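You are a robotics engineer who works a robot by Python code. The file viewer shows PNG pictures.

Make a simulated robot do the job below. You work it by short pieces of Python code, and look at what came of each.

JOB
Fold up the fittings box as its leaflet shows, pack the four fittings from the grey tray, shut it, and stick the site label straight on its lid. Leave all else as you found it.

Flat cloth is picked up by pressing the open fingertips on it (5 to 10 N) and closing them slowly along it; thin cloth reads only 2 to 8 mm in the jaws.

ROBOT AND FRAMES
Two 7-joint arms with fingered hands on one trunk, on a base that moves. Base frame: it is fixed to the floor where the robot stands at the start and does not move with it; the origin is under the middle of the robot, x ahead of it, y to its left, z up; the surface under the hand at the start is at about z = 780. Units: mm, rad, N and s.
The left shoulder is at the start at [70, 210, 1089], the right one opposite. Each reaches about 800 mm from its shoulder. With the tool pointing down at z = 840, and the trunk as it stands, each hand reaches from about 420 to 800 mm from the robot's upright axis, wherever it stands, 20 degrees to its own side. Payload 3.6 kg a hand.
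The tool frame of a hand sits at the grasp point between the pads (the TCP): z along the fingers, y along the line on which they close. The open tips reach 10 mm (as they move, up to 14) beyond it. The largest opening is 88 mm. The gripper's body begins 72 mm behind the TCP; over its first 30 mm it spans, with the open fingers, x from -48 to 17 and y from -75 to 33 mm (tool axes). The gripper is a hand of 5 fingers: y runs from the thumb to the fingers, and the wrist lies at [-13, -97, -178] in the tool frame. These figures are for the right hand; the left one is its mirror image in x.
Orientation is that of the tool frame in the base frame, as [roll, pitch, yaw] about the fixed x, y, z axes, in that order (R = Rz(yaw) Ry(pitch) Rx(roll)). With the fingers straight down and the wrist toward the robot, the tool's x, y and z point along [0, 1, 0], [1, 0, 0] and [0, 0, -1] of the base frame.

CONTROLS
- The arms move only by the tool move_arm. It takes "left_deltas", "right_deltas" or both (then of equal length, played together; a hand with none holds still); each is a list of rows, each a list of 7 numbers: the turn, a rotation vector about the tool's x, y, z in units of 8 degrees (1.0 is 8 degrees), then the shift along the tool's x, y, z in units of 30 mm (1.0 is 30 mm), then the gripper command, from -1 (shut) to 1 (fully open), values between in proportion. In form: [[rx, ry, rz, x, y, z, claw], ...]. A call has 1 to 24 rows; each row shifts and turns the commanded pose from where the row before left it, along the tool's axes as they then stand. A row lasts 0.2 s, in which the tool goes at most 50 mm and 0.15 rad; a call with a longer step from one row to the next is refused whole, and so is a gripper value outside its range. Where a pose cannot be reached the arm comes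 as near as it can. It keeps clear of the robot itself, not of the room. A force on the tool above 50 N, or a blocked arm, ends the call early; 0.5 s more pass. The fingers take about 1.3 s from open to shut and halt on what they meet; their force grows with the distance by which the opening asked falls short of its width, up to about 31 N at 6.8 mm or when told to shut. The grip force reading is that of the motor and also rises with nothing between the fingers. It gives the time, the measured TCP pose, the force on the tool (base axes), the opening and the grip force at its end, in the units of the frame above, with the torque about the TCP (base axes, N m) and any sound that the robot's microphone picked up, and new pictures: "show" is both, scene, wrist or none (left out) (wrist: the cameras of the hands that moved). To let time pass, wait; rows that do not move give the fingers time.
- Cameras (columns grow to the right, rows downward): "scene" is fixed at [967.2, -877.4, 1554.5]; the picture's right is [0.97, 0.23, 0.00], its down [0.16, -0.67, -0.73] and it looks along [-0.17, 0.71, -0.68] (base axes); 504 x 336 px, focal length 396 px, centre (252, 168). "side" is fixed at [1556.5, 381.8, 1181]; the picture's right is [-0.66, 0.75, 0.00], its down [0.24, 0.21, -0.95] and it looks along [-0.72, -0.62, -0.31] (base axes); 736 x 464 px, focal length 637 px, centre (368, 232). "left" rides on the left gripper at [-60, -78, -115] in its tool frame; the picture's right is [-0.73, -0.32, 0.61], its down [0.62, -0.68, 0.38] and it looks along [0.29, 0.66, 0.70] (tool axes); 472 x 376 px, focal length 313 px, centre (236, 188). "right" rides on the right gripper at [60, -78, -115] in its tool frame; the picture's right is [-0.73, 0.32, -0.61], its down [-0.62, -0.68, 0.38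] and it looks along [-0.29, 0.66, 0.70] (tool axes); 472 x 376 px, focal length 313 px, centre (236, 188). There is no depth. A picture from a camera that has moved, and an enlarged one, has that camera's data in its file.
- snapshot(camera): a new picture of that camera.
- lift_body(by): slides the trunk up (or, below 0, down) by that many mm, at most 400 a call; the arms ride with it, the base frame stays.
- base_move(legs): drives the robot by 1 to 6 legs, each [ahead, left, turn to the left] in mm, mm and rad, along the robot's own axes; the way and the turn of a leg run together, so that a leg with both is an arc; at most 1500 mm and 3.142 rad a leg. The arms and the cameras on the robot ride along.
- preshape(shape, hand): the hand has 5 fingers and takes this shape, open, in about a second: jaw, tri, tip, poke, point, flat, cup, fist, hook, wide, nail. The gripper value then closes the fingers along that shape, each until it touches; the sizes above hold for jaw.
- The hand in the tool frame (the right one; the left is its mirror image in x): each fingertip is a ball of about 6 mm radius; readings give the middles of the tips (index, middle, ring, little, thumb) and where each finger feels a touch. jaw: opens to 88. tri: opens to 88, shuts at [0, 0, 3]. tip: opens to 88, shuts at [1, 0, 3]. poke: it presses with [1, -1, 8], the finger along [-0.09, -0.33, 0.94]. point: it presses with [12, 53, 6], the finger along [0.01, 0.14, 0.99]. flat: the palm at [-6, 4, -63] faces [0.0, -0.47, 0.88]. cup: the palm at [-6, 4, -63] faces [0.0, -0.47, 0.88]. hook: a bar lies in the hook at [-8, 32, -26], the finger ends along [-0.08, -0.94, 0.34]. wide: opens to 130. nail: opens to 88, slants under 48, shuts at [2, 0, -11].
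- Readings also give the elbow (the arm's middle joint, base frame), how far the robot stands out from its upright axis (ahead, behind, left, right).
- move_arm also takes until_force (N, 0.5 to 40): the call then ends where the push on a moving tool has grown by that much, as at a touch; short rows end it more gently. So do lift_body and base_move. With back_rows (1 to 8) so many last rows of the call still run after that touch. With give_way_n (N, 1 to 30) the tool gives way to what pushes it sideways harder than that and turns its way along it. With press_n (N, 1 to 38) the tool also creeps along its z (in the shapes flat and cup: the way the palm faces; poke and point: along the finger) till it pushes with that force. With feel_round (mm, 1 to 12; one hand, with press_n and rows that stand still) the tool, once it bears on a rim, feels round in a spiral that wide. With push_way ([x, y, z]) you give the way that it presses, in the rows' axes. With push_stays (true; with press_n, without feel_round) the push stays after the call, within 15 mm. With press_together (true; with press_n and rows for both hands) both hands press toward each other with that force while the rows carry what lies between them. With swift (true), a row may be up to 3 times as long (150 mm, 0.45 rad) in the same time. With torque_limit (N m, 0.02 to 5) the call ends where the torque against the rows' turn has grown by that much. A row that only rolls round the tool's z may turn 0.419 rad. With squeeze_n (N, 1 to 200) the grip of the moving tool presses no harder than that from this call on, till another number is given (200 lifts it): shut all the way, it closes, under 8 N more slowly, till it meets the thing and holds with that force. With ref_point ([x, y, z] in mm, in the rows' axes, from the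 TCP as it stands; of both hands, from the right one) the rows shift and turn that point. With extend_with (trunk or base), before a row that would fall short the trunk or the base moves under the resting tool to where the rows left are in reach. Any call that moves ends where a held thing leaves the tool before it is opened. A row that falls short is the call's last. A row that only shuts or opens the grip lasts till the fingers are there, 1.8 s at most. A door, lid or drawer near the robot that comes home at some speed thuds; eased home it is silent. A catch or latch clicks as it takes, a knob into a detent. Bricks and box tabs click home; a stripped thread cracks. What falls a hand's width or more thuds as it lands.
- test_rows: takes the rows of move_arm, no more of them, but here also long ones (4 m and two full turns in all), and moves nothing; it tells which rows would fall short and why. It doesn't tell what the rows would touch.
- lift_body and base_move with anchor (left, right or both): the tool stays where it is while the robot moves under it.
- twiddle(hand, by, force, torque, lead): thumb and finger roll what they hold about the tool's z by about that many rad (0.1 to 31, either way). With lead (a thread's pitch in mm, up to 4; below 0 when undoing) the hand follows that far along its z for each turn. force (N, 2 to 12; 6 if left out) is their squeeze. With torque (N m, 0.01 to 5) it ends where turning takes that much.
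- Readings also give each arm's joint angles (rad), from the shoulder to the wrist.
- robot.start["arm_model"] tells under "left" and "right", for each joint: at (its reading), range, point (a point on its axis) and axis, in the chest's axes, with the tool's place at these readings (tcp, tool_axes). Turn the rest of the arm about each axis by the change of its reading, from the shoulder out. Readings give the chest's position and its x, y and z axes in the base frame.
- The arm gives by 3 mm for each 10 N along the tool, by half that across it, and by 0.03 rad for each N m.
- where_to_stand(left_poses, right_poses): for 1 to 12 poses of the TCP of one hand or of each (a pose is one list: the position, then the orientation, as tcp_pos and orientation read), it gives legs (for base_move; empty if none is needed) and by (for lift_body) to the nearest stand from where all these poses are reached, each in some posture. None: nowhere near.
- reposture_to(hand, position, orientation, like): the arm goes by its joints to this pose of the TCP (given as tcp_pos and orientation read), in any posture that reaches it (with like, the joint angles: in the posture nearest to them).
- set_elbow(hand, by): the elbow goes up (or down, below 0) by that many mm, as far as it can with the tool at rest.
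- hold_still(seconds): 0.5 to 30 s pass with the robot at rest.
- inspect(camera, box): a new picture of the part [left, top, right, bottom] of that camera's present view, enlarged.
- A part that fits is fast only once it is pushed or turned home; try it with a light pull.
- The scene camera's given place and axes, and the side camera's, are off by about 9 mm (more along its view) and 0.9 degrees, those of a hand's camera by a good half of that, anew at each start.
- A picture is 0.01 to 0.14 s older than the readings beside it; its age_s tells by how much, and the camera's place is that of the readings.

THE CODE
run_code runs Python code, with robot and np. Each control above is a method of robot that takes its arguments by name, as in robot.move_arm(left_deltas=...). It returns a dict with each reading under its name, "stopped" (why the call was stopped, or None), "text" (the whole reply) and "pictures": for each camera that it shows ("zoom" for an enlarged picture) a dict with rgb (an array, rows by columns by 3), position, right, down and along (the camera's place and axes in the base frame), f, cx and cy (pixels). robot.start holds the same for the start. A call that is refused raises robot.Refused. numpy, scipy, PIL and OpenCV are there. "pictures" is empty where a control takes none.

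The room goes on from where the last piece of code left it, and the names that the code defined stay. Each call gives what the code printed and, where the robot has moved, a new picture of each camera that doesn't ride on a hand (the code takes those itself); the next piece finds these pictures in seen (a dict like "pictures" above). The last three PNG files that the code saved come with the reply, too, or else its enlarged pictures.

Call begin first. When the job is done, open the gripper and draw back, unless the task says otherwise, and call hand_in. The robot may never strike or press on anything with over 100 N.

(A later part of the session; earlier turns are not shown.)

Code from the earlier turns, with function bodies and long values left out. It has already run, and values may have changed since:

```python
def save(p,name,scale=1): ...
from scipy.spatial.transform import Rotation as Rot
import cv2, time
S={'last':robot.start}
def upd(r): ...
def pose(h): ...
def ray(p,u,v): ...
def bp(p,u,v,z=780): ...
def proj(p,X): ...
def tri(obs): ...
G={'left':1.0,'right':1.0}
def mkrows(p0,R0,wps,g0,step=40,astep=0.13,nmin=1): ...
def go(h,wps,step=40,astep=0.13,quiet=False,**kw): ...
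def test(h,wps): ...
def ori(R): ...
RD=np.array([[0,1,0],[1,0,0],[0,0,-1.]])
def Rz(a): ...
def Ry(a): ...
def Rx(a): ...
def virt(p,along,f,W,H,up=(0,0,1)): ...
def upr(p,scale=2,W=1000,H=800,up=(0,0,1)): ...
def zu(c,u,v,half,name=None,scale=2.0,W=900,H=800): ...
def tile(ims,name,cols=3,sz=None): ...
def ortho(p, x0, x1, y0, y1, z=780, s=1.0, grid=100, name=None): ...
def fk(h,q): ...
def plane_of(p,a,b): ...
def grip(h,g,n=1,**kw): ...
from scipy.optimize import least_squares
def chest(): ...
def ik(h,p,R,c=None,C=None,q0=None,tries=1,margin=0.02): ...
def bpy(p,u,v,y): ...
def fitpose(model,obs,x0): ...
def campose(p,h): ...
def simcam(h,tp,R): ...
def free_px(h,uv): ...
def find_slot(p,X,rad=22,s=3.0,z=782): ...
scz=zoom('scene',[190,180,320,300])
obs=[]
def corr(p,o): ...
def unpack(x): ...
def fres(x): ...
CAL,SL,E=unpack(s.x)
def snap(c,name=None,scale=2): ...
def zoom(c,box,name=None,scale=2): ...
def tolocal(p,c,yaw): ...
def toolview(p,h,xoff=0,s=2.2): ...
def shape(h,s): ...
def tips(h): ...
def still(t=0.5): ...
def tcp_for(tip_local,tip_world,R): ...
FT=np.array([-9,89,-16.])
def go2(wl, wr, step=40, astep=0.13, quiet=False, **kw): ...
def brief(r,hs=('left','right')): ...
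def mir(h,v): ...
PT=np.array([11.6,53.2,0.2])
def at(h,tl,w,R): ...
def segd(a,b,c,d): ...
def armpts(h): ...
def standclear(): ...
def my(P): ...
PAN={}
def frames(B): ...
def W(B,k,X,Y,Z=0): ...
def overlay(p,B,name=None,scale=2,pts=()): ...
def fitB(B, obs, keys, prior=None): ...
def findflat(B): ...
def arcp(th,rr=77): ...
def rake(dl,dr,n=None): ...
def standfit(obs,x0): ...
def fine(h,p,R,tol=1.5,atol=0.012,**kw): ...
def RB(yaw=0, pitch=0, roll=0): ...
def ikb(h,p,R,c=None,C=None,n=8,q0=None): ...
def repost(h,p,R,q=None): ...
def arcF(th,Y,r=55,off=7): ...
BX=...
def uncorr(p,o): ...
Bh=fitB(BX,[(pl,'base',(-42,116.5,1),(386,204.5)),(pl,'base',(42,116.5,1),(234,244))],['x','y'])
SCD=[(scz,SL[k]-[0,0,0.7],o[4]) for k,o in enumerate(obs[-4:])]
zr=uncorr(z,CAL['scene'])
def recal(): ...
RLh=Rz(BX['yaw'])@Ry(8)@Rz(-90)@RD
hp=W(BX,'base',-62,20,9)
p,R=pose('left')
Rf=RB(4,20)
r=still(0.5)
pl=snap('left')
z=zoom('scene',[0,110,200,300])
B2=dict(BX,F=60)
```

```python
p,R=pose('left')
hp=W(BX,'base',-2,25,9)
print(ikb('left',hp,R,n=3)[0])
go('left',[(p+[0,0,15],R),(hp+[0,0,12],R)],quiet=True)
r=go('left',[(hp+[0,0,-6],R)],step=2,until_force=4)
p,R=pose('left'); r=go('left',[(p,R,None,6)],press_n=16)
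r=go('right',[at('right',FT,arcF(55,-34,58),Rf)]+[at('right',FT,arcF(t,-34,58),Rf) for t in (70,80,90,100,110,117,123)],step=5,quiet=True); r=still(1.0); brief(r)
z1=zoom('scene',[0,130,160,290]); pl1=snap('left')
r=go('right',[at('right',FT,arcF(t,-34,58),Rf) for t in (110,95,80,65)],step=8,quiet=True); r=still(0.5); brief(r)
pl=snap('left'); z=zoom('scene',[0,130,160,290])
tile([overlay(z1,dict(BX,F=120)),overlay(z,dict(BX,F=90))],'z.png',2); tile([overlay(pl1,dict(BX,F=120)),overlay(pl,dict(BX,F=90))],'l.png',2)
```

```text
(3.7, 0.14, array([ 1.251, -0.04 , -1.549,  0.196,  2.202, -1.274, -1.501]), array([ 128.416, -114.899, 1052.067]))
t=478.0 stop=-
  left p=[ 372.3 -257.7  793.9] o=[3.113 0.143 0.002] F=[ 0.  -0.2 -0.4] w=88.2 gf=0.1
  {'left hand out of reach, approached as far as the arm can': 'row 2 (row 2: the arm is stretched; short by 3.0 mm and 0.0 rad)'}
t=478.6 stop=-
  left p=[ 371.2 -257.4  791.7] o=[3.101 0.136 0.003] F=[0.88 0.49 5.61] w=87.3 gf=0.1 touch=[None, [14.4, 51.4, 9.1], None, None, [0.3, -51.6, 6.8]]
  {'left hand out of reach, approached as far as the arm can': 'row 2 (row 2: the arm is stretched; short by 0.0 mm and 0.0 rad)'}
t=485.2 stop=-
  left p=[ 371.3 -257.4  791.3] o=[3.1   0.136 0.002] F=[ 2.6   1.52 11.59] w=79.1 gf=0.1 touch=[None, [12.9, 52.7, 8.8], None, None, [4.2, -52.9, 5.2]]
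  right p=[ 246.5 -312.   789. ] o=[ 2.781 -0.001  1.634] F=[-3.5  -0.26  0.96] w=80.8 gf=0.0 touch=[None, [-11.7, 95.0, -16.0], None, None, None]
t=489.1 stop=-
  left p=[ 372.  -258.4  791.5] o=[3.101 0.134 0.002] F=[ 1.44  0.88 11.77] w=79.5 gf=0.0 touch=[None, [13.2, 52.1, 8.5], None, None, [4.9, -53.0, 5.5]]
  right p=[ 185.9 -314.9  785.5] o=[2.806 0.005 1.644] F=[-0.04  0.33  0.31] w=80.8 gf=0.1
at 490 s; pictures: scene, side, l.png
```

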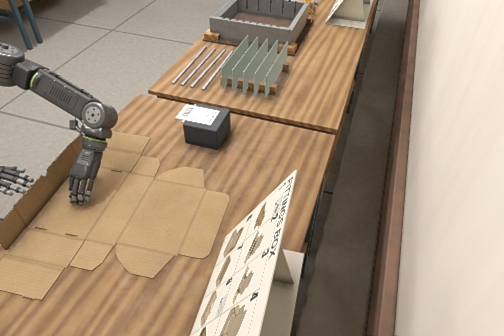

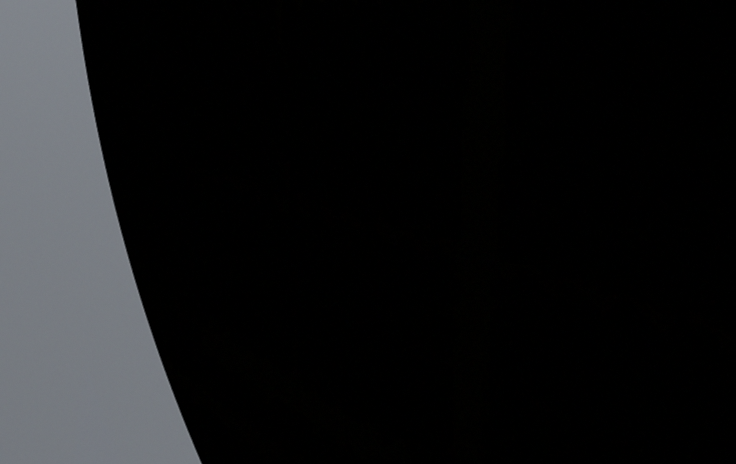

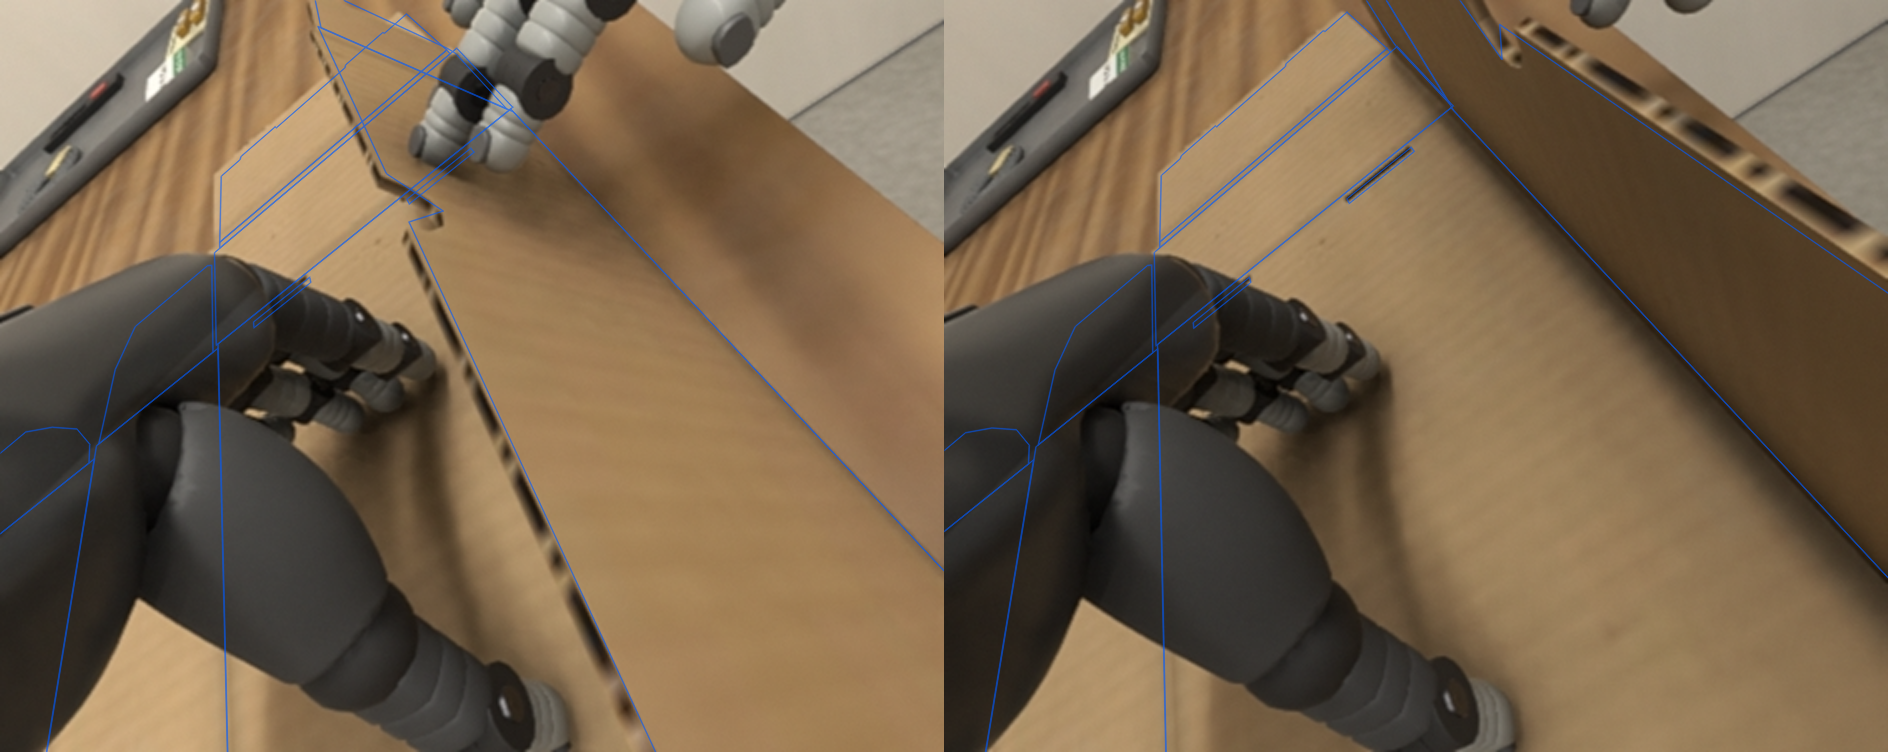

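```python
r=go('right',[at('right',FT,arcF(t,-34,58),Rf) for t in (85,100,112,121,127)],step=6,quiet=True); r=still(0.6)
r=go('right',[at('right',FT,arcF(t,-34,58),Rf) for t in (110,95,80,65)],step=10,quiet=True)
pl=snap('left'); overlay(pl,dict(BX,F=91),'l.png')
BX['F']=91
r=go('right',[at('right',FT,W(BX,'base',-110,-170,90),RB(0,10))],quiet=True)
shape('right','point')
def earpt(k,phi,r=52,h=30,off=7.5):
    b=dict(BX);b[k]=phi; sg=1 if k[2]=='L' else -1; fx=-1 if k[1]=='F' else 1
    return W(b,k,fx*(79+h),sg*(120+r),-off)
path=[at('right',PT,earpt('eFR',ph),RB(max(0,(ph-20)*0.5),5)) for ph in (-20,0,20,40,60,80,100,115,126)]
for ps in path[::4]: print(ikb('right',*ps,n=1)[0])
test('right',path);
```

```text
(0.0, 0.0, array([-0.065, -0.191,  0.034,  2.222, -0.112, -1.414, -0.14 ]), array([-150.774, -437.354,  843.341]))
(0.0, 0.17, array([ 0.251,  0.469, -0.309,  1.915,  0.485, -1.243,  0.111]), array([ -63.614, -624.815,  884.099]))
(0.0, 0.32, array([ 0.573,  0.598, -0.61 ,  1.6  ,  1.089, -1.092, -0.442]), array([   3.176, -652.684,  938.237]))
right hand would fall short: row 1, 2, 3, 4, 5, 6, 7, 8, 9 (row 1: the arm would meet the robot's body; short by 40.0 mm and 0.07 rad; another posture of the arm reaches the last pose; with extend_with the robot looks for a place from which the rows are in reach)
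right fingertips at the last pose, as now bent (base frame): [[346.0, -378.0, 810.0], [324.0, -440.0, 853.0], [332.0, -450.0, 856.0], [341.0, -456.0, 860.0], [326.0, -399.0, 830.0]]
at 504 s; pictures: scene, side, l.png
```

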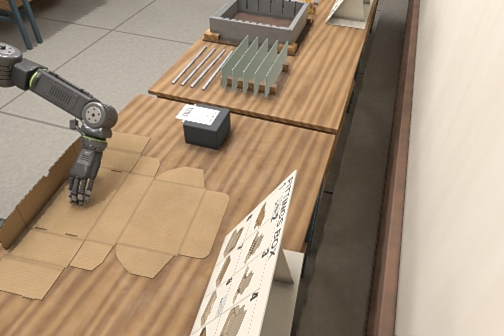

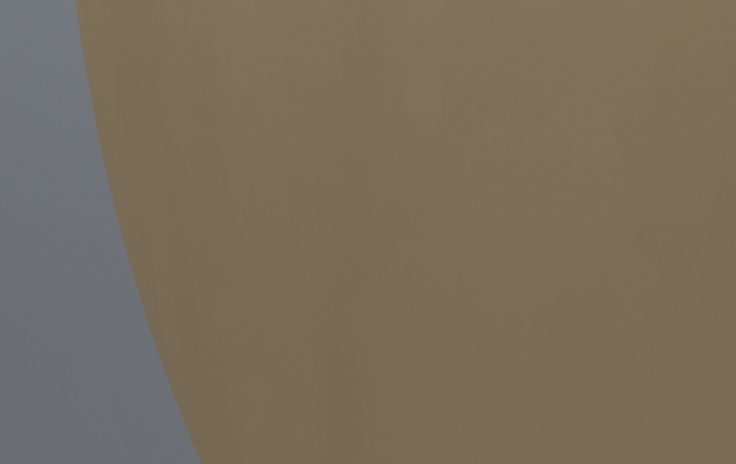

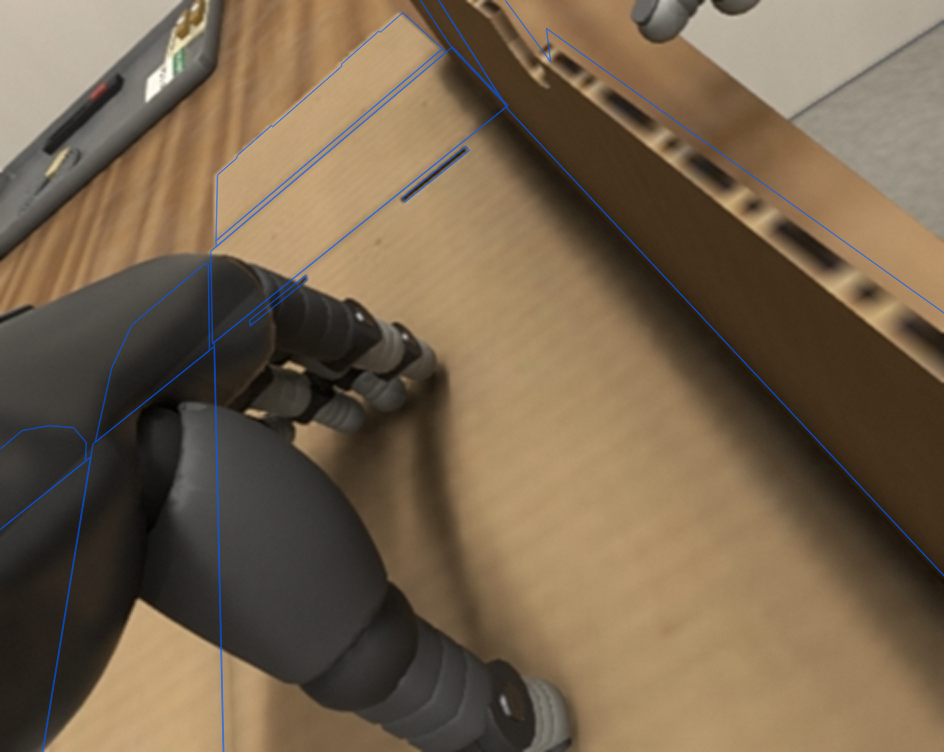

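```python
BX['F']=92
def test(h,wps,quiet=False):
    p0,R0=pose(h)
    rows,g=mkrows(p0,R0,wps,G[h],1000,3)
    r=robot.test_rows(**{h+'_deltas':rows}); t=r['text'].split('\n')[0]
    if not quiet: print(t[:330])
    return 'short' not in t
print(S['last']['right_joint angles'],S['last']['right_elbow'])
path=[at('right',PT,earpt('eFR',ph),RB(12+max(0,(ph-20)*0.42),22)) for ph in (-20,0,20,40,60,80,100,115,126)]
for ps in path[::4]: print(ikb('right',*ps,n=1)[0])
test('right',path);
```

```text
[-0.218, -0.133, -0.103, 2.447, -0.157, -1.41, -0.033] [-195.4, -452.1, 840.3]
(0.0, 0.33, array([-0.21 ,  0.458, -0.197,  2.184,  0.156, -0.841,  0.287]), array([-189.515, -625.237,  868.543]))
(0.0, 0.62, array([ 0.082,  0.488, -0.202,  1.853,  0.732, -0.796, -0.252]), array([-108.549, -632.992,  875.694]))
(0.0, 0.59, array([ 0.441,  0.611, -0.53 ,  1.512,  1.436, -0.826, -0.859]), array([ -25.954, -657.972,  922.078]))
every row is in reach
at 506 s; pictures: scene, side
```

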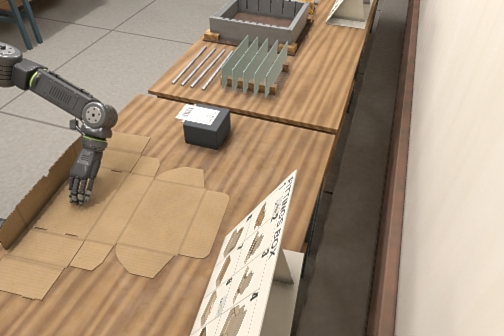

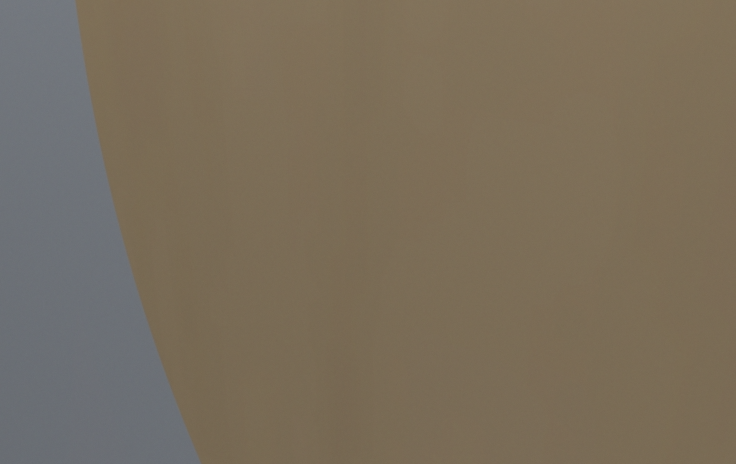

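```python
def earR(ph): return at('right',PT,earpt('eFR',ph),RB(12+max(0,(ph-20)*0.42),22))
p0,R0=earR(-22)
go('right',[(p0+[0,0,50],R0),(p0,R0)],step=20,quiet=True); fine('right',p0,R0)
r=go('right',[earR(ph) for ph in (0,15,30,45,60)],step=5,quiet=True); r=still(); brief(r)
z=zoom('scene',[0,150,140,280]); overlay(z,dict(BX,eFR=60),'z.png'); overlay(snap('right'),dict(BX,eFR=60),'r.png');
```

```text
t=515.2 stop=-
  left p=[ 371.  -258.5  792.5] o=[ 3.103  0.133 -0.001] F=[ 1.3   1.22 11.87] w=79.7 gf=0.1 touch=[None, [13.0, 52.7, 8.8], None, None, [4.3, -52.4, 6.5]]
  right p=[ 301.1 -467.9  791.6] o=[2.754 0.001 2.067] F=[-0.5  -1.1  -0.04] w=0.0 gf=0.0 touch=[[15.9, 59.4, 5.0], None, None, None, None]
at 517 s; pictures: scene, side, z.png, r.png
```

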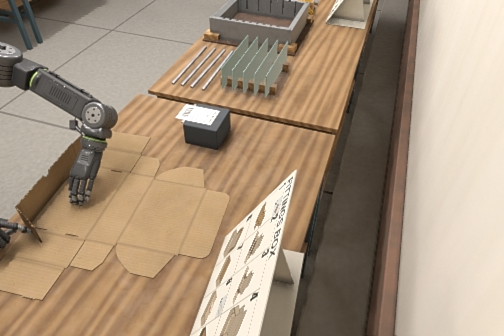

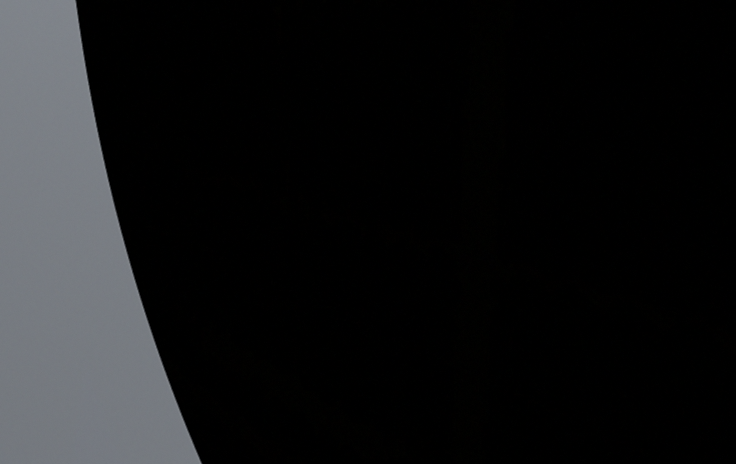

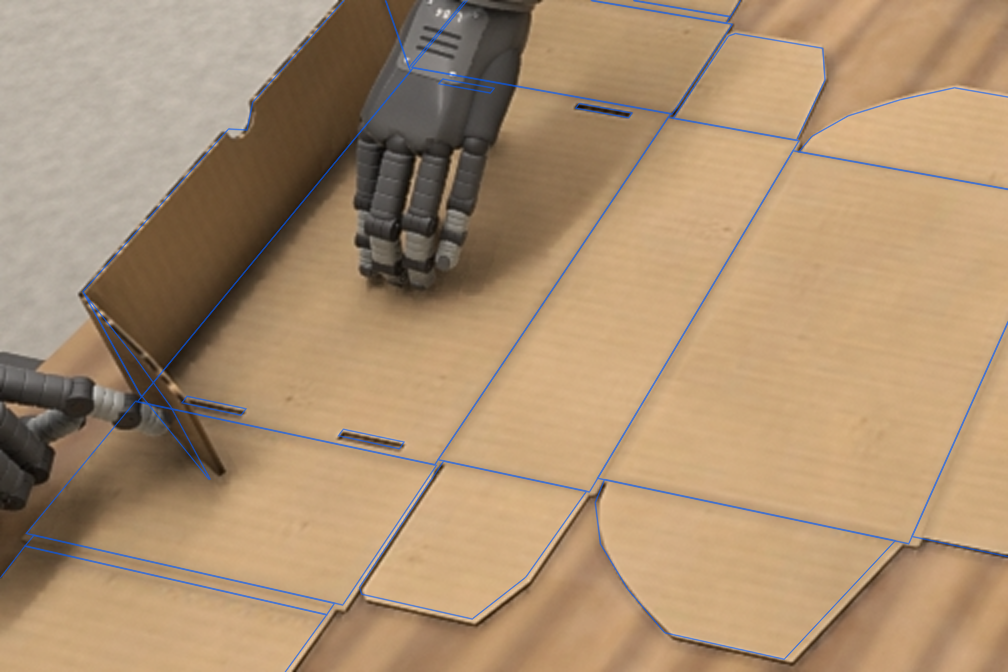

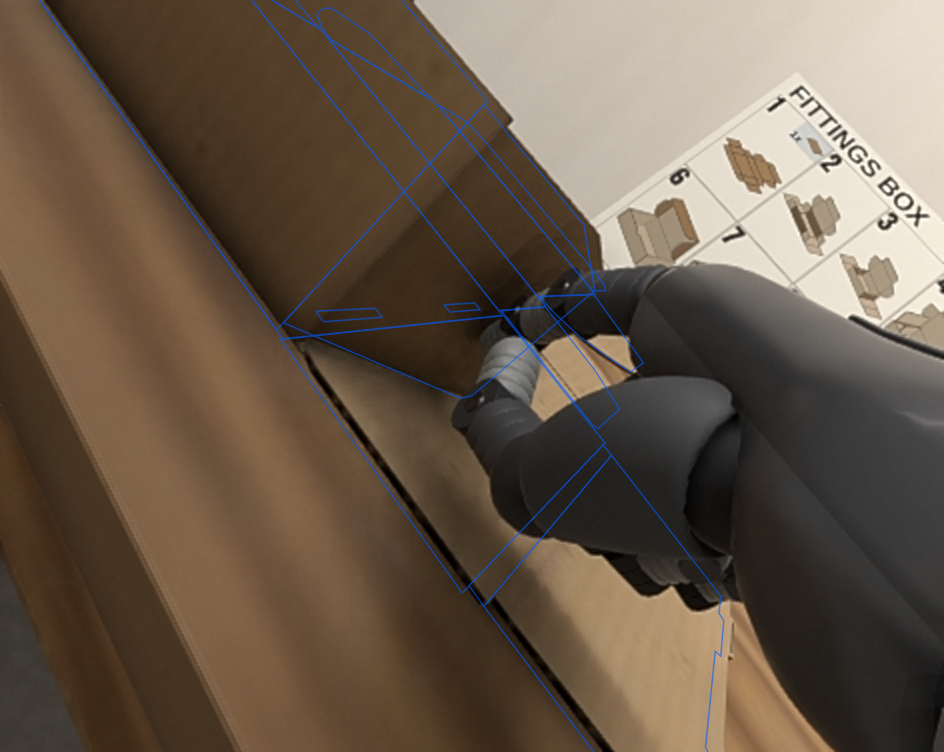

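```python
r=go('right',[earR(ph) for ph in (75,90,100,110,119)],step=5,quiet=True); r=still(); brief(r)
z1=zoom('scene',[0,170,105,270]); 
r=go('right',[earR(ph) for ph in (105,90,75,60)],step=8,quiet=True); r=still()
z=zoom('scene',[0,170,105,270]); tile([overlay(z1,dict(BX,eFR=120),scale=1.9),overlay(z,dict(BX,eFR=90),scale=1.9)],'z.png',2); overlay(snap('left'),dict(BX,eFR=90),'l.png');
```

```text
t=523.0 stop=-
  left p=[ 371.  -258.   792.5] o=[3.101 0.134 0.   ] F=[-0.73  2.42 12.57] w=78.6 gf=0.0 touch=[None, [13.3, 52.7, 9.6], None, None, [4.2, -51.9, 6.2]]
  right p=[ 327.5 -431.6  788.5] o=[2.756 0.    2.514] F=[ 0.62 -0.61  0.44] w=0.0 gf=0.1 touch=[[14.9, 58.3, 4.4], None, None, None, None]
at 528 s; pictures: scene, side, z.png, l.png
```

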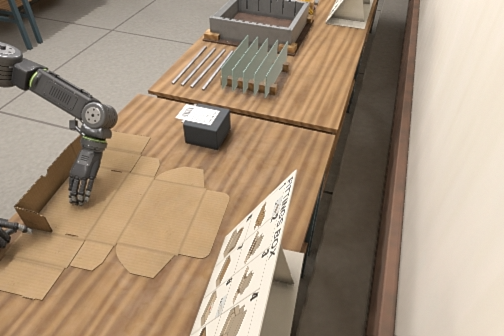

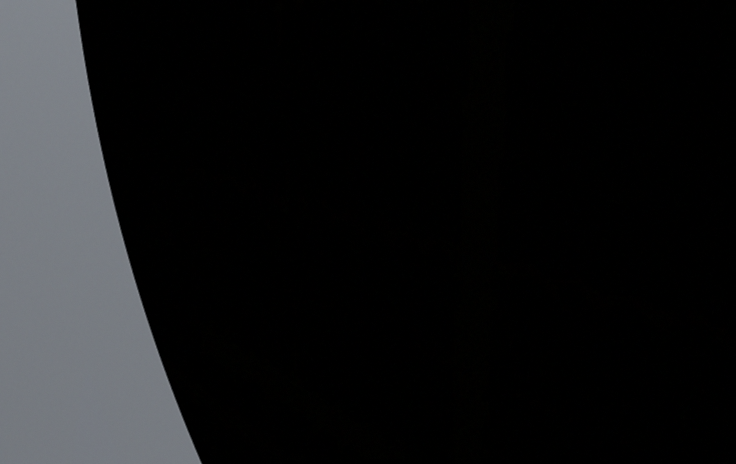

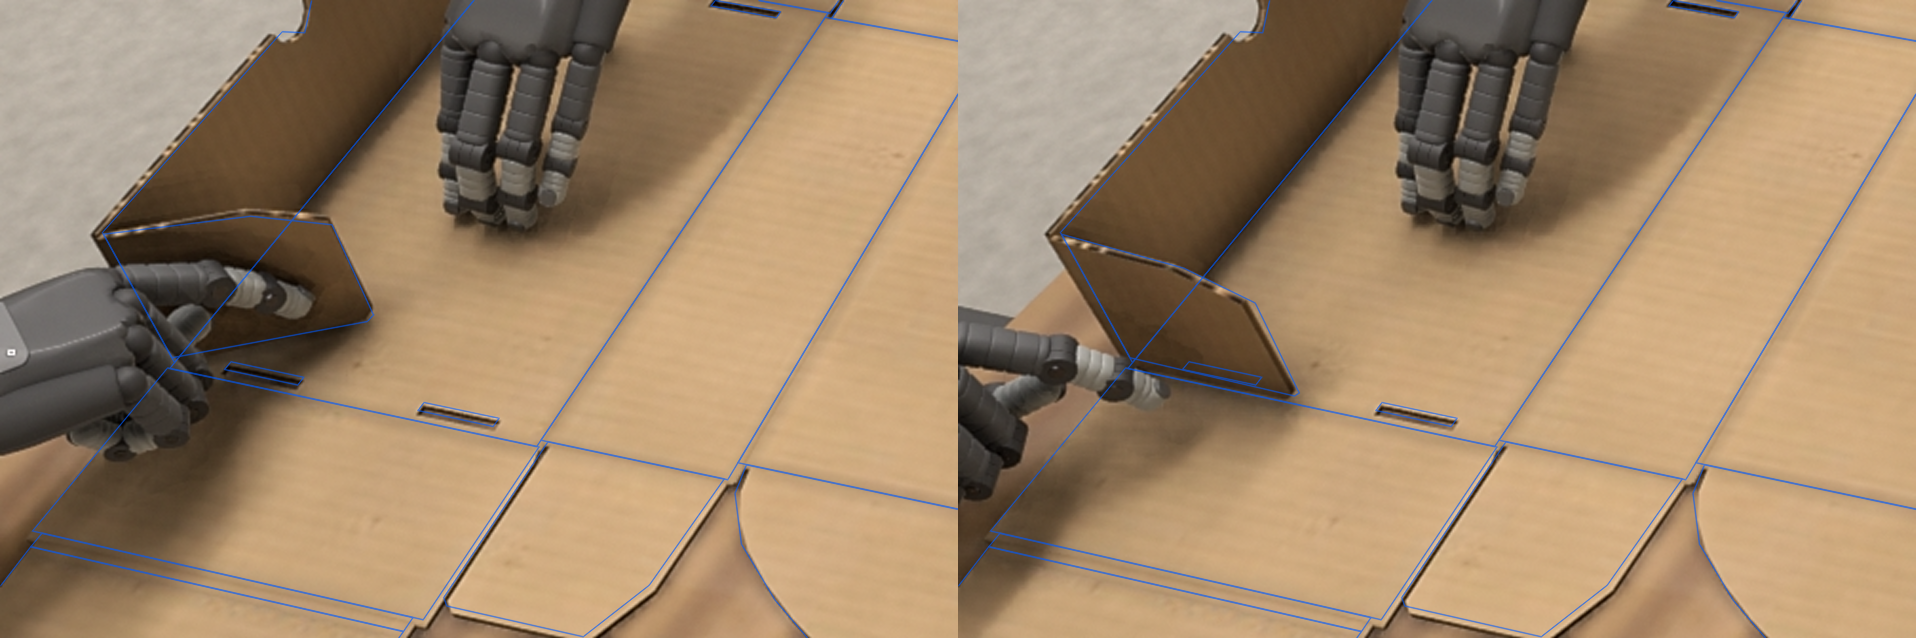

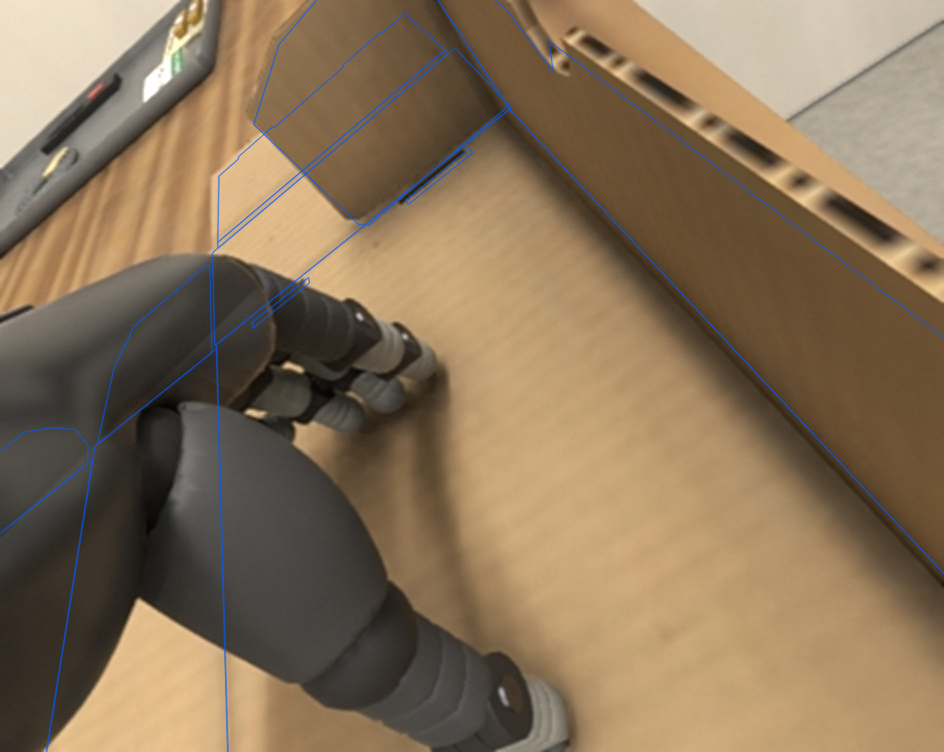

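```python
BX['eFR']=89
p,R=pose('left'); go('left',[(p+[-5,0,100],R),(W(BX,'base',-130,180,150),RB(-12,20))],quiet=True)
shape('left','point')
p,R=pose('right'); go('right',[(p+[0,-15,110],R)],quiet=True); shape('right','jaw')
Rh=RB(45,1.5); hp=W(BX,'base',12,-20,9)
test('right',[(hp+[0,0,100],Rh),(hp,Rh)])
go('right',[(hp+[0,0,105],Rh),(hp+[0,0,12],Rh)],quiet=True,step=25)
r=go('right',[(hp+[0,0,-6],Rh)],step=2,until_force=4)
p,R=pose('right'); r=go('right',[(p,R,None,5)],press_n=12)
def earL(ph): return at('left',PT,earpt('eFL',ph),RB(-12-max(0,(ph-20)*0.42),22))
p0,R0=earL(-22)
print(S['last']['left_joint angles']); test('left',[(p0+[0,0,50],R0),(p0,R0)]+[earL(a) for a in (0,40,80,120)])
overlay(snap('right'),BX,'r.png');overlay(snap('left'),BX,'l.png');
```

```text
every row is in reach
t=544.1 stop=stopped in row 10 (right hand): the force on the tool changed by as much as was asked; the commanded pose now 
  right p=[ 386.7 -302.1  792. ] o=[ 3.111 -0.002  2.359] F=[ 1.2 -0.1  1.4] w=81.2 gf=0.0 touch=[None, None, None, None, [0.2, -50.6, 7.8]]
t=545.9 stop=-
  right p=[ 386.9 -302.4  791.2] o=[3.108 0.001 2.36 ] F=[-1.08 -0.92 10.04] w=79.4 gf=0.0 touch=[None, [-7.7, 53.2, 8.3], None, None, [1.8, -55.2, 6.0]]
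[0.918, 1.171, -1.196, 2.398, 0.346, -1.086, 1.189]
every row is in reach
at 548 s; pictures: scene, side, r.png, l.png
```

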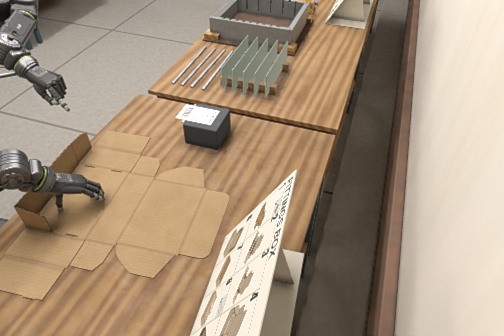

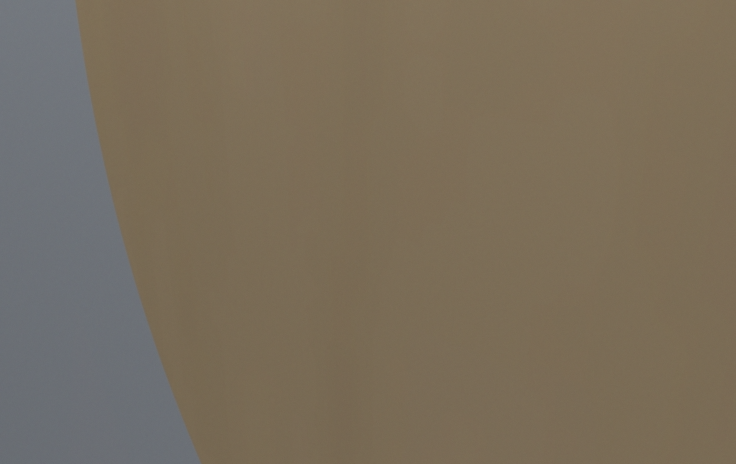

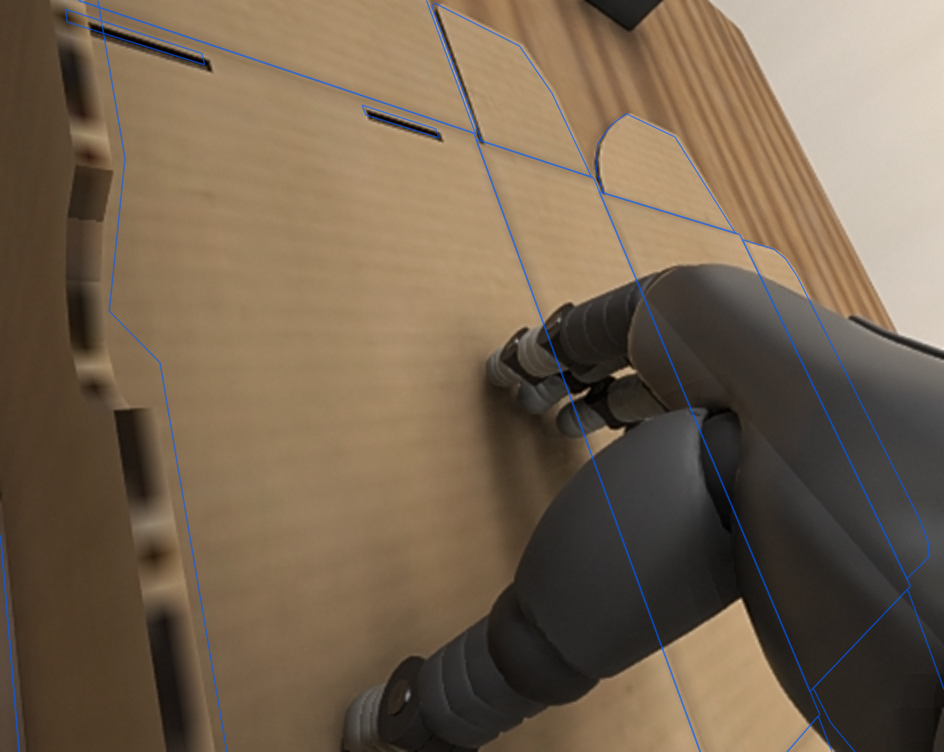

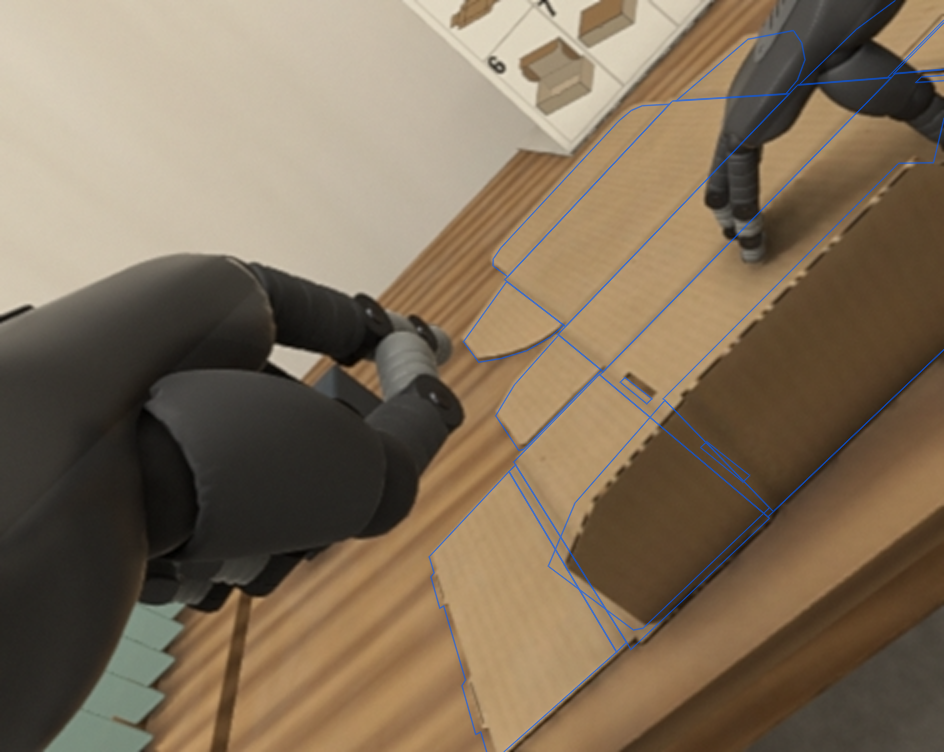

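```python
BX.update(y=-285,F=89)
p0,R0=earL(-22)
go('left',[(p0+[0,0,50],R0),(p0,R0)],step=20,quiet=True); fine('left',p0,R0)
print(S['last']['left_fingertips'])
r=go('left',[earL(ph) for ph in (0,15,30,45,60,75,90,100,110,121)],step=6,quiet=True); r=still(); brief(r)
z1=zoom('scene',[20,110,145,220]); 
r=go('left',[earL(ph) for ph in (105,90,75,60)],step=8,quiet=True); r=still()
z=zoom('scene',[20,110,145,220]); tile([overlay(z1,dict(BX,eFL=120),scale=1.9),overlay(z,dict(BX,eFL=90),scale=1.9)],'z.png',2); overlay(snap('right'),dict(BX,eFL=90),'r.png');
```

```text
[[-10.7, 49.0, 2.2], [8.0, -6.2, -47.3], [20.1, -8.2, -52.7], [30.4, -8.4, -55.7], [-15.0, 25.3, -22.6]]
t=563.3 stop=-
  left p=[ 324.4 -139.7  789.6] o=[2.765 0.007 0.621] F=[ 0.02  1.22 -0.08] w=0.0 gf=0.1 touch=[[-16.1, 57.5, 5.1], None, None, None, None]
  right p=[ 386.7 -301.9  790.6] o=[3.108 0.002 2.358] F=[-1.83 -1.14 12.97] w=76.5 gf=0.0 touch=[None, [-8.0, 53.1, 9.9], None, None, [2.9, -54.5, 6.6]]
at 569 s; pictures: scene, side, z.png, r.png
```

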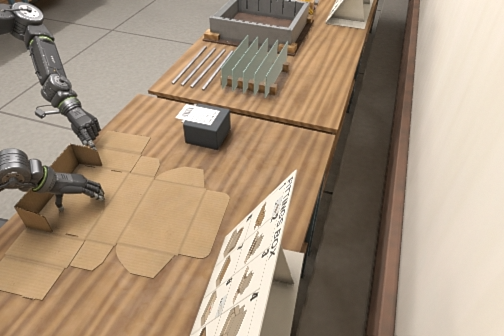

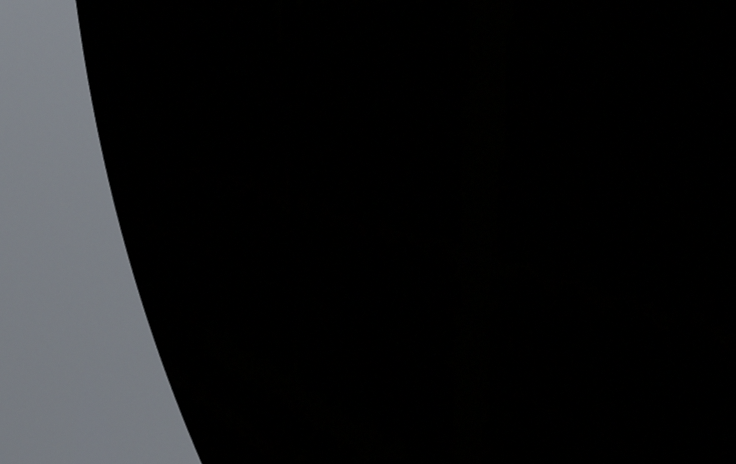

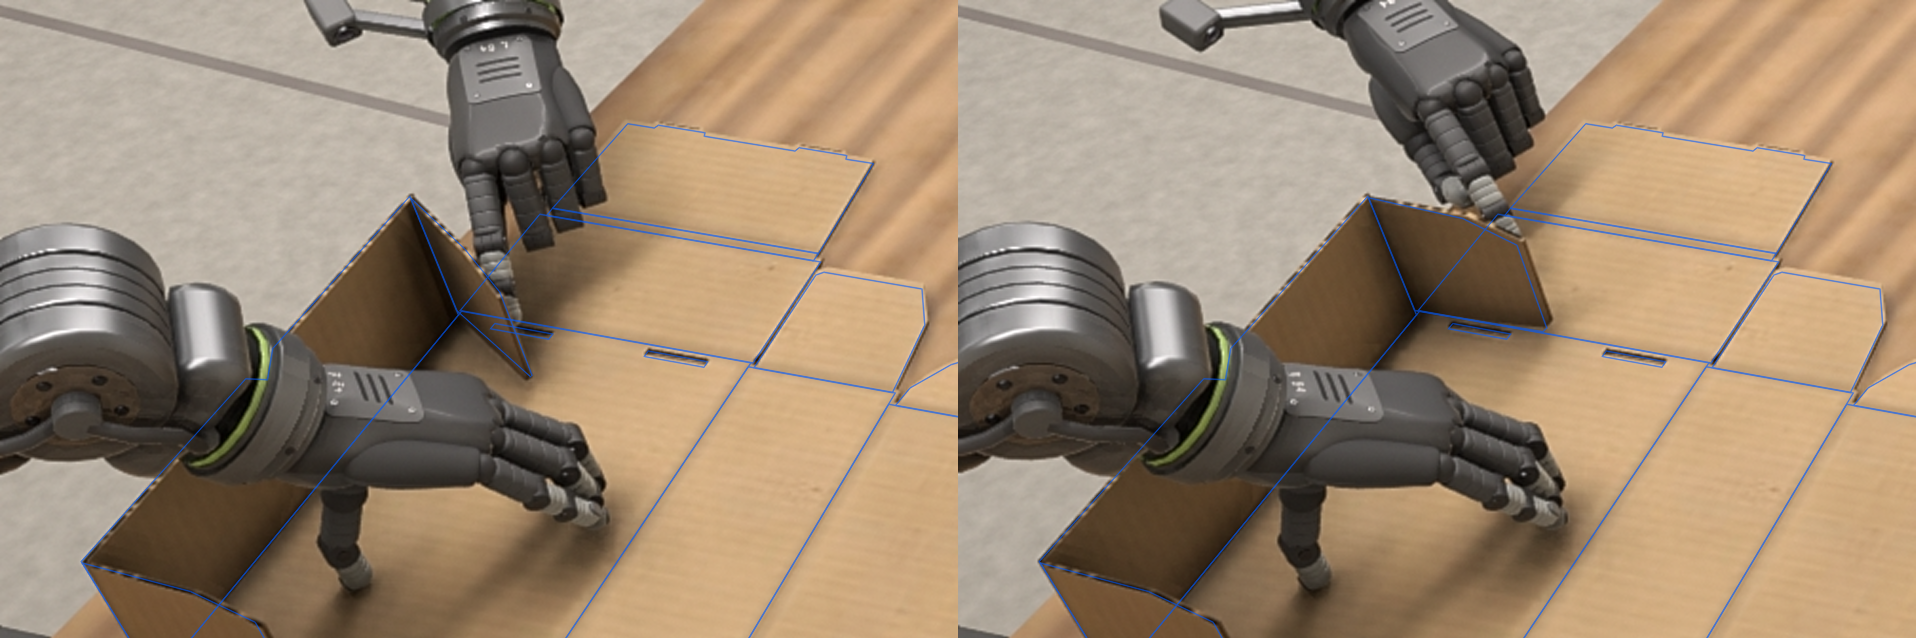

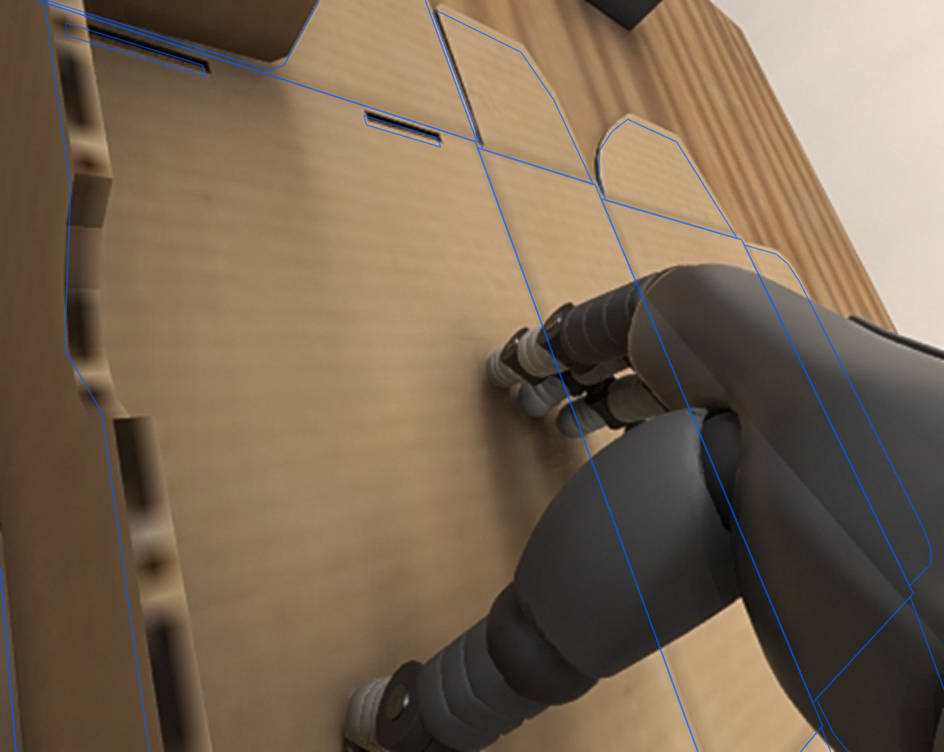

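```python
BX.update(y=-284,F=90,eFL=88)
TIPS={'jaw':[[5,50,2],[-9,50,3],[-23,50,0],[-36,48,-16],[0,-50,1]],'jawshut':[[5,6,3],[-9,6,3],[-23,6,0],[-36,20,-10],[0,-7,3]],
 'point':[[11.6,53.2,0.2],[-7.8,-6.2,-47.9],[-20.4,-8.2,-52.8],[-31,-8.8,-55.9],[14.5,25.8,-23.5]],
 'poke':[[2.3,-0.6,1.6],[-8.2,-2.7,-39.7],[-21.9,-5.5,-46],[-30.5,-6.8,-51.2],[4.8,-2.2,-33.8]],
 'flat':[[9.2,81.7,-20.6],[-9,88.9,-16.2],[-27,82.3,-19.4],[-46.1,64.6,-30.1],[33.9,48.3,-40.4]],
 'hook':[[7,27.2,-13.4],[-9,31.3,-7.9],[-23.2,25.6,-12.7],[-38.5,17.2,-25.2],[41.8,41,-35.8]],
 'wide':[[5,71,-12],[-9,72,-11],[-23,70,-13],[-38,60,-26],[0,-71,-12]],
 'nail':[[-0.3,28.9,-11.3],[-6.9,-3.2,-40.5],[-21.6,-5.6,-46.8],[-31.7,-7.3,-52.4],[0.9,-31.6,-11.4]]}
def jawtips(w):
    a=(w+12)/2; return [[5,a,2.5],[-9,a,3],[-23,a,0],[-36,max(a,33),-12],[0,-a,2]]
MCP=np.array([[9,22,-65],[-8,25,-64],[-23,22,-67],[-38,17,-72.]])
def handpts(tp):
    tp=np.array(tp,float);P=[]
    def seg(a,b,r,nm,n=3):
        for t in np.linspace(0,1,n): P.append((*(np.array(a)*(1-t)+np.array(b)*t),r,nm))
    for i in range(4):
        m=MCP[i];t=tp[i];d=t-m;L=np.linalg.norm(d);l1,l2=(42,35) if i<3 else (34,32)
        if L<45 and t[1]<10: pip=np.array([t[0],23,-25.-2*i]);dip=np.array([t[0],1,-26.-3*i]);seg(m,pip,8.5,10+i);seg(pip,dip,7,10+i);seg(dip,t,6.5,10+i);continue
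        u=d/L;nrm=np.array([0,u[2],-u[1]]);a=np.clip((l1*l1-l2*l2+L*L)/(2*L),0,l1);hh=np.sqrt(max(l1*l1-a*a,0));pip=m+u*a+nrm*hh
        seg(m,pip,8.5,10+i);seg(pip,t,7,10+i,4);P[-1]=(*t,6,i)
    t=tp[4];b=np.array([8,-20,-72.]);d=t-b;L=np.linalg.norm(d);u=d/L;nrm=np.array([0,-u[2],u[1]])
    a=np.clip((40**2-42**2+L*L)/(2*L),0,40);ip=b+u*a+nrm*np.sqrt(max(1600-a*a,0))
    seg(b,(b+ip)/2,13,14,2);seg(ip,t,8,14,4);P[-1]=(*t,6.5,4)
    for x in (6,-12,-32): seg([x,15,-69],[x*0.7-4,-25,-88],12,20,4)
    P+=[(-13,-38,-97,25,21),(-13,-55,-120,31,22),(-13,-75,-152,38,23),(-13,-97,-178,50,24),(64,-86,-124,20,30),(35,-78,-130,10,31)]
    return np.array(P,float)
def pdist(Pw,B,skip=()):
    T=frames(B);out={}
    for k,(par,hp_,ax,poly) in PAN.items():
        if k in skip: continue
        R,t=T[k];L=(Pw[:,:3]-t)@R;cnt=np.array(poly,np.float32)
        d2=np.array([max(0,-cv2.pointPolygonTest(cnt,(float(a),float(b)),True)) for a,b in L[:,:2]])
        out[k]=np.hypot(d2,L[:,2])-Pw[:,3]-1
    return out
def worldpts(h,tp,p,R,elbow=None):
    P=handpts(TIPS[tp] if isinstance(tp,str) else tp)
    if h=='left': P[:,0]*=-1
    P[:,:3]=P[:,:3]@R.T+p
    if elbow is not None:
        w=P[P[:,4]==24][0,:3]; P=np.vstack([P]+[[*(w+(elbow-w)*t),40,40] for t in np.linspace(.15,1,8)])
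    return P
def check(h,tp,p,R,B,elbow=None,lim=8,label=''):
    P=worldpts(h,tp,p,R,elbow);D=pdist(P,B);D['table']=np.where(P[:,0]+P[:,3]>280+0.1*P[:,1],P[:,2]-P[:,3]-780.3,99)
    o=[]
    for k,d in D.items():
        if d.min()<lim:
            ids={}
            for i in np.argsort(d):
                if d[i]<lim: ids.setdefault(int(P[i,4]),int(round(d[i])))
            o.append('%s%s'%(k,dict(list(ids.items())[:4])))
    print(label,h,' '.join(o))
def hh(Pa,Pb):
    d=np.linalg.norm(Pa[:,None,:3]-Pb[None,:,:3],axis=2)-Pa[:,None,3]-Pb[None,:,3];i,j=np.unravel_index(d.argmin(),d.shape);return round(d.min()),int(Pa[i,4]),int(Pb[j,4])
def Vbox(a):
    b=dict(BX);c=W(BX,'base',79,0);b.update(pitch=a,B=a);d=c-W(b,'base',79,0);b.update(x=b['x']+d[0],y=b['y']+d[1],z=b['z']+d[2]);return b
c=np.array([-120,-320,1120.])
RLv=Rz(BX['yaw'])@Ry(5)@Rz(-80)@RD; hpv=W(BX,'base',106,0,9)
e=ikb('left',hpv,RLv,c,np.eye(3),n=3)[0];print(e)
for a,tilt in ((0,18),(20,4),(38,-8)):
    b=Vbox(a);pp=W(b,'F',-79-60,-60);Rp=RB(0,tilt)
    e2=ikb('right',pp,Rp,c,np.eye(3),n=3)[0];print(e2)
    check('left','jaw',hpv,RLv,b,e[3],label=a);check('right','jawshut',pp,Rp,b,e2[3],label=a);print(hh(worldpts('left','jaw',hpv,RLv,e[3]),worldpts('right','jawshut',pp,Rp,e2[3])))
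```

```text
(0.0, 0.39, array([ 1.294,  0.264, -1.564,  0.821,  2.015, -1.021, -1.029]), array([ 239.72 ,  -57.312, 1037.967]))
(0.0, 0.11, array([-0.175, -0.214, -0.583,  2.288, -0.636, -1.308,  0.279]), array([ -79.705, -449.174,  824.305]))
0 left B{1: -3, 2: -1, 0: 0, 4: 1} table{1: 0, 2: 1, 0: 2, 4: 3}
0 right F{4: -2, 2: -1, 1: 0, 0: 0}
(139, 30, 10)
(0.0, 0.24, array([ 2.03 ,  0.273, -2.224,  2.188,  0.907, -1.177,  2.138]), array([ 225.279, -590.022, 1238.876]))
20 left B{1: -3, 2: -1, 0: 0, 4: 1} table{1: 0, 2: 1, 0: 2, 4: 3}
20 right F{4: -2, 2: -2, 1: 0, 0: 0}
(112, 30, 10)
(0.0, 0.32, array([ 2.012,  0.357, -2.087,  1.926,  1.306, -1.094,  1.65 ]), array([ 221.017, -613.209, 1234.666]))
38 left B{1: -3, 2: -1, 0: 0, 4: 1} table{1: 0, 2: 1, 0: 2, 4: 3}
38 right F{4: -3, 2: -2, 1: 0, 0: 0}
(102, 30, 10)
at 569 s; pictures: none, as the robot has not moved
```

```python
def base_to(x,y,hd=0,**kw):
    r=S['last'];bx,by,bh=r['robot x, y, heading'];d=np.array([x-bx,y-by]);c_,s_=np.cos(bh),np.sin(bh)
    dh=np.radians(hd)-bh
    legs=[[float(c_*d[0]+s_*d[1]),float(-s_*d[0]+c_*d[1]),0.]]
    if np.hypot(*d)<4: legs=[]
    if abs(dh)>0.015: legs.append([0,0,float(dh)])
    if legs: r=upd(robot.base_move(legs=legs,**kw)); print('base',r['stopped'],r['robot x, y, heading'])
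    return r
def trunk_to(z,**kw):
    d=z-S['last']['chest position'][2]
    if abs(d)>4: r=upd(robot.lift_body(by=float(d),**kw)); print('trunk',r['stopped'],r['chest position'])
def touch(h,p,R,f=10,over=7,n=5):
    r=go(h,[(np.array(p)-[0,0,over],R)],step=2,until_force=3,quiet=True)
    p1,R1=pose(h); return go(h,[(p1,R1,None,n)],press_n=f)
p,R=pose('right'); go('right',[(p+[0,0,110],R),(p+[-40,-60,170],RB(10,5))],quiet=True)
p,R=pose('left'); go('left',[(p+[0,10,120],R),(np.array([330,-120,960]),RB(-60,0))],quiet=True); shape('left','jaw')
base_to(-120,-320); trunk_to(1120)
go('left',[(hpv+[0,0,100],RLv),(hpv+[0,0,10],RLv)],quiet=True)
r=upd(robot.move_arm(left_deltas=[[-1.5/8,0,0,0,0,0,1]])); RLv2=pose('left')[1]
touch('left',hpv,RLv2,16)
pp=W(BX,'F',-79-58,-60);Rp=RB(0,8)
e=ikb('right',pp+[0,0,70],Rp,n=4); print(e[:3],S['last']['right_joint angles'])
test('right',[(pp+[0,0,70],Rp),(pp,Rp)]+[(W(Vbox(a),'F',-137,-60),RB(0,8-a*0.45)) for a in (10,20,30,40)])
```

```text
base None [-123.1, -325.1, 0.002]
trunk None [-117.8, -321.5, 1122.4]
t=587.3 stop=stopped in row 6 (left hand): the force on the tool changed by as much as was asked; the commanded pose now li
  left p=[ 482.2 -284.7  792.3] o=[3.132 0.081 0.176] F=[ 0.  -0.8  1.3] w=80.1 gf=0.0 touch=[None, [13.6, 52.3, 8.4], None, None, None]
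t=589.1 stop=-
  left p=[ 481.9 -283.9  792.5] o=[3.106 0.073 0.175] F=[ 0.    2.17 12.94] w=79.9 gf=0.0 touch=[None, [12.6, 52.5, 9.0], None, None, [-0.6, -51.2, 7.4]]
[(0.0, 0.19, array([ 2.164,  0.178, -2.271,  2.328,  0.895, -1.215,  2.35 ]), array([ 213.223, -562.37 , 1276.825])), (0.0, 0.19, array([ 2.164,  0.178, -2.271,  2.328,  0.895, -1.215,  2.349]), array([ 213.227, -562.377, 1276.817])), (0.0, 0.19, array([ 2.164,  0.178, -2.271,  2.328,  0.895, -1.215,  2.349]), array([ 213.227, -562.377, 1276.817]))] [1.169, 0.588, -1.141, 1.85, 0.693, -1.41, 0.949]
every row is in reach
at 590 s; pictures: scene, side
```

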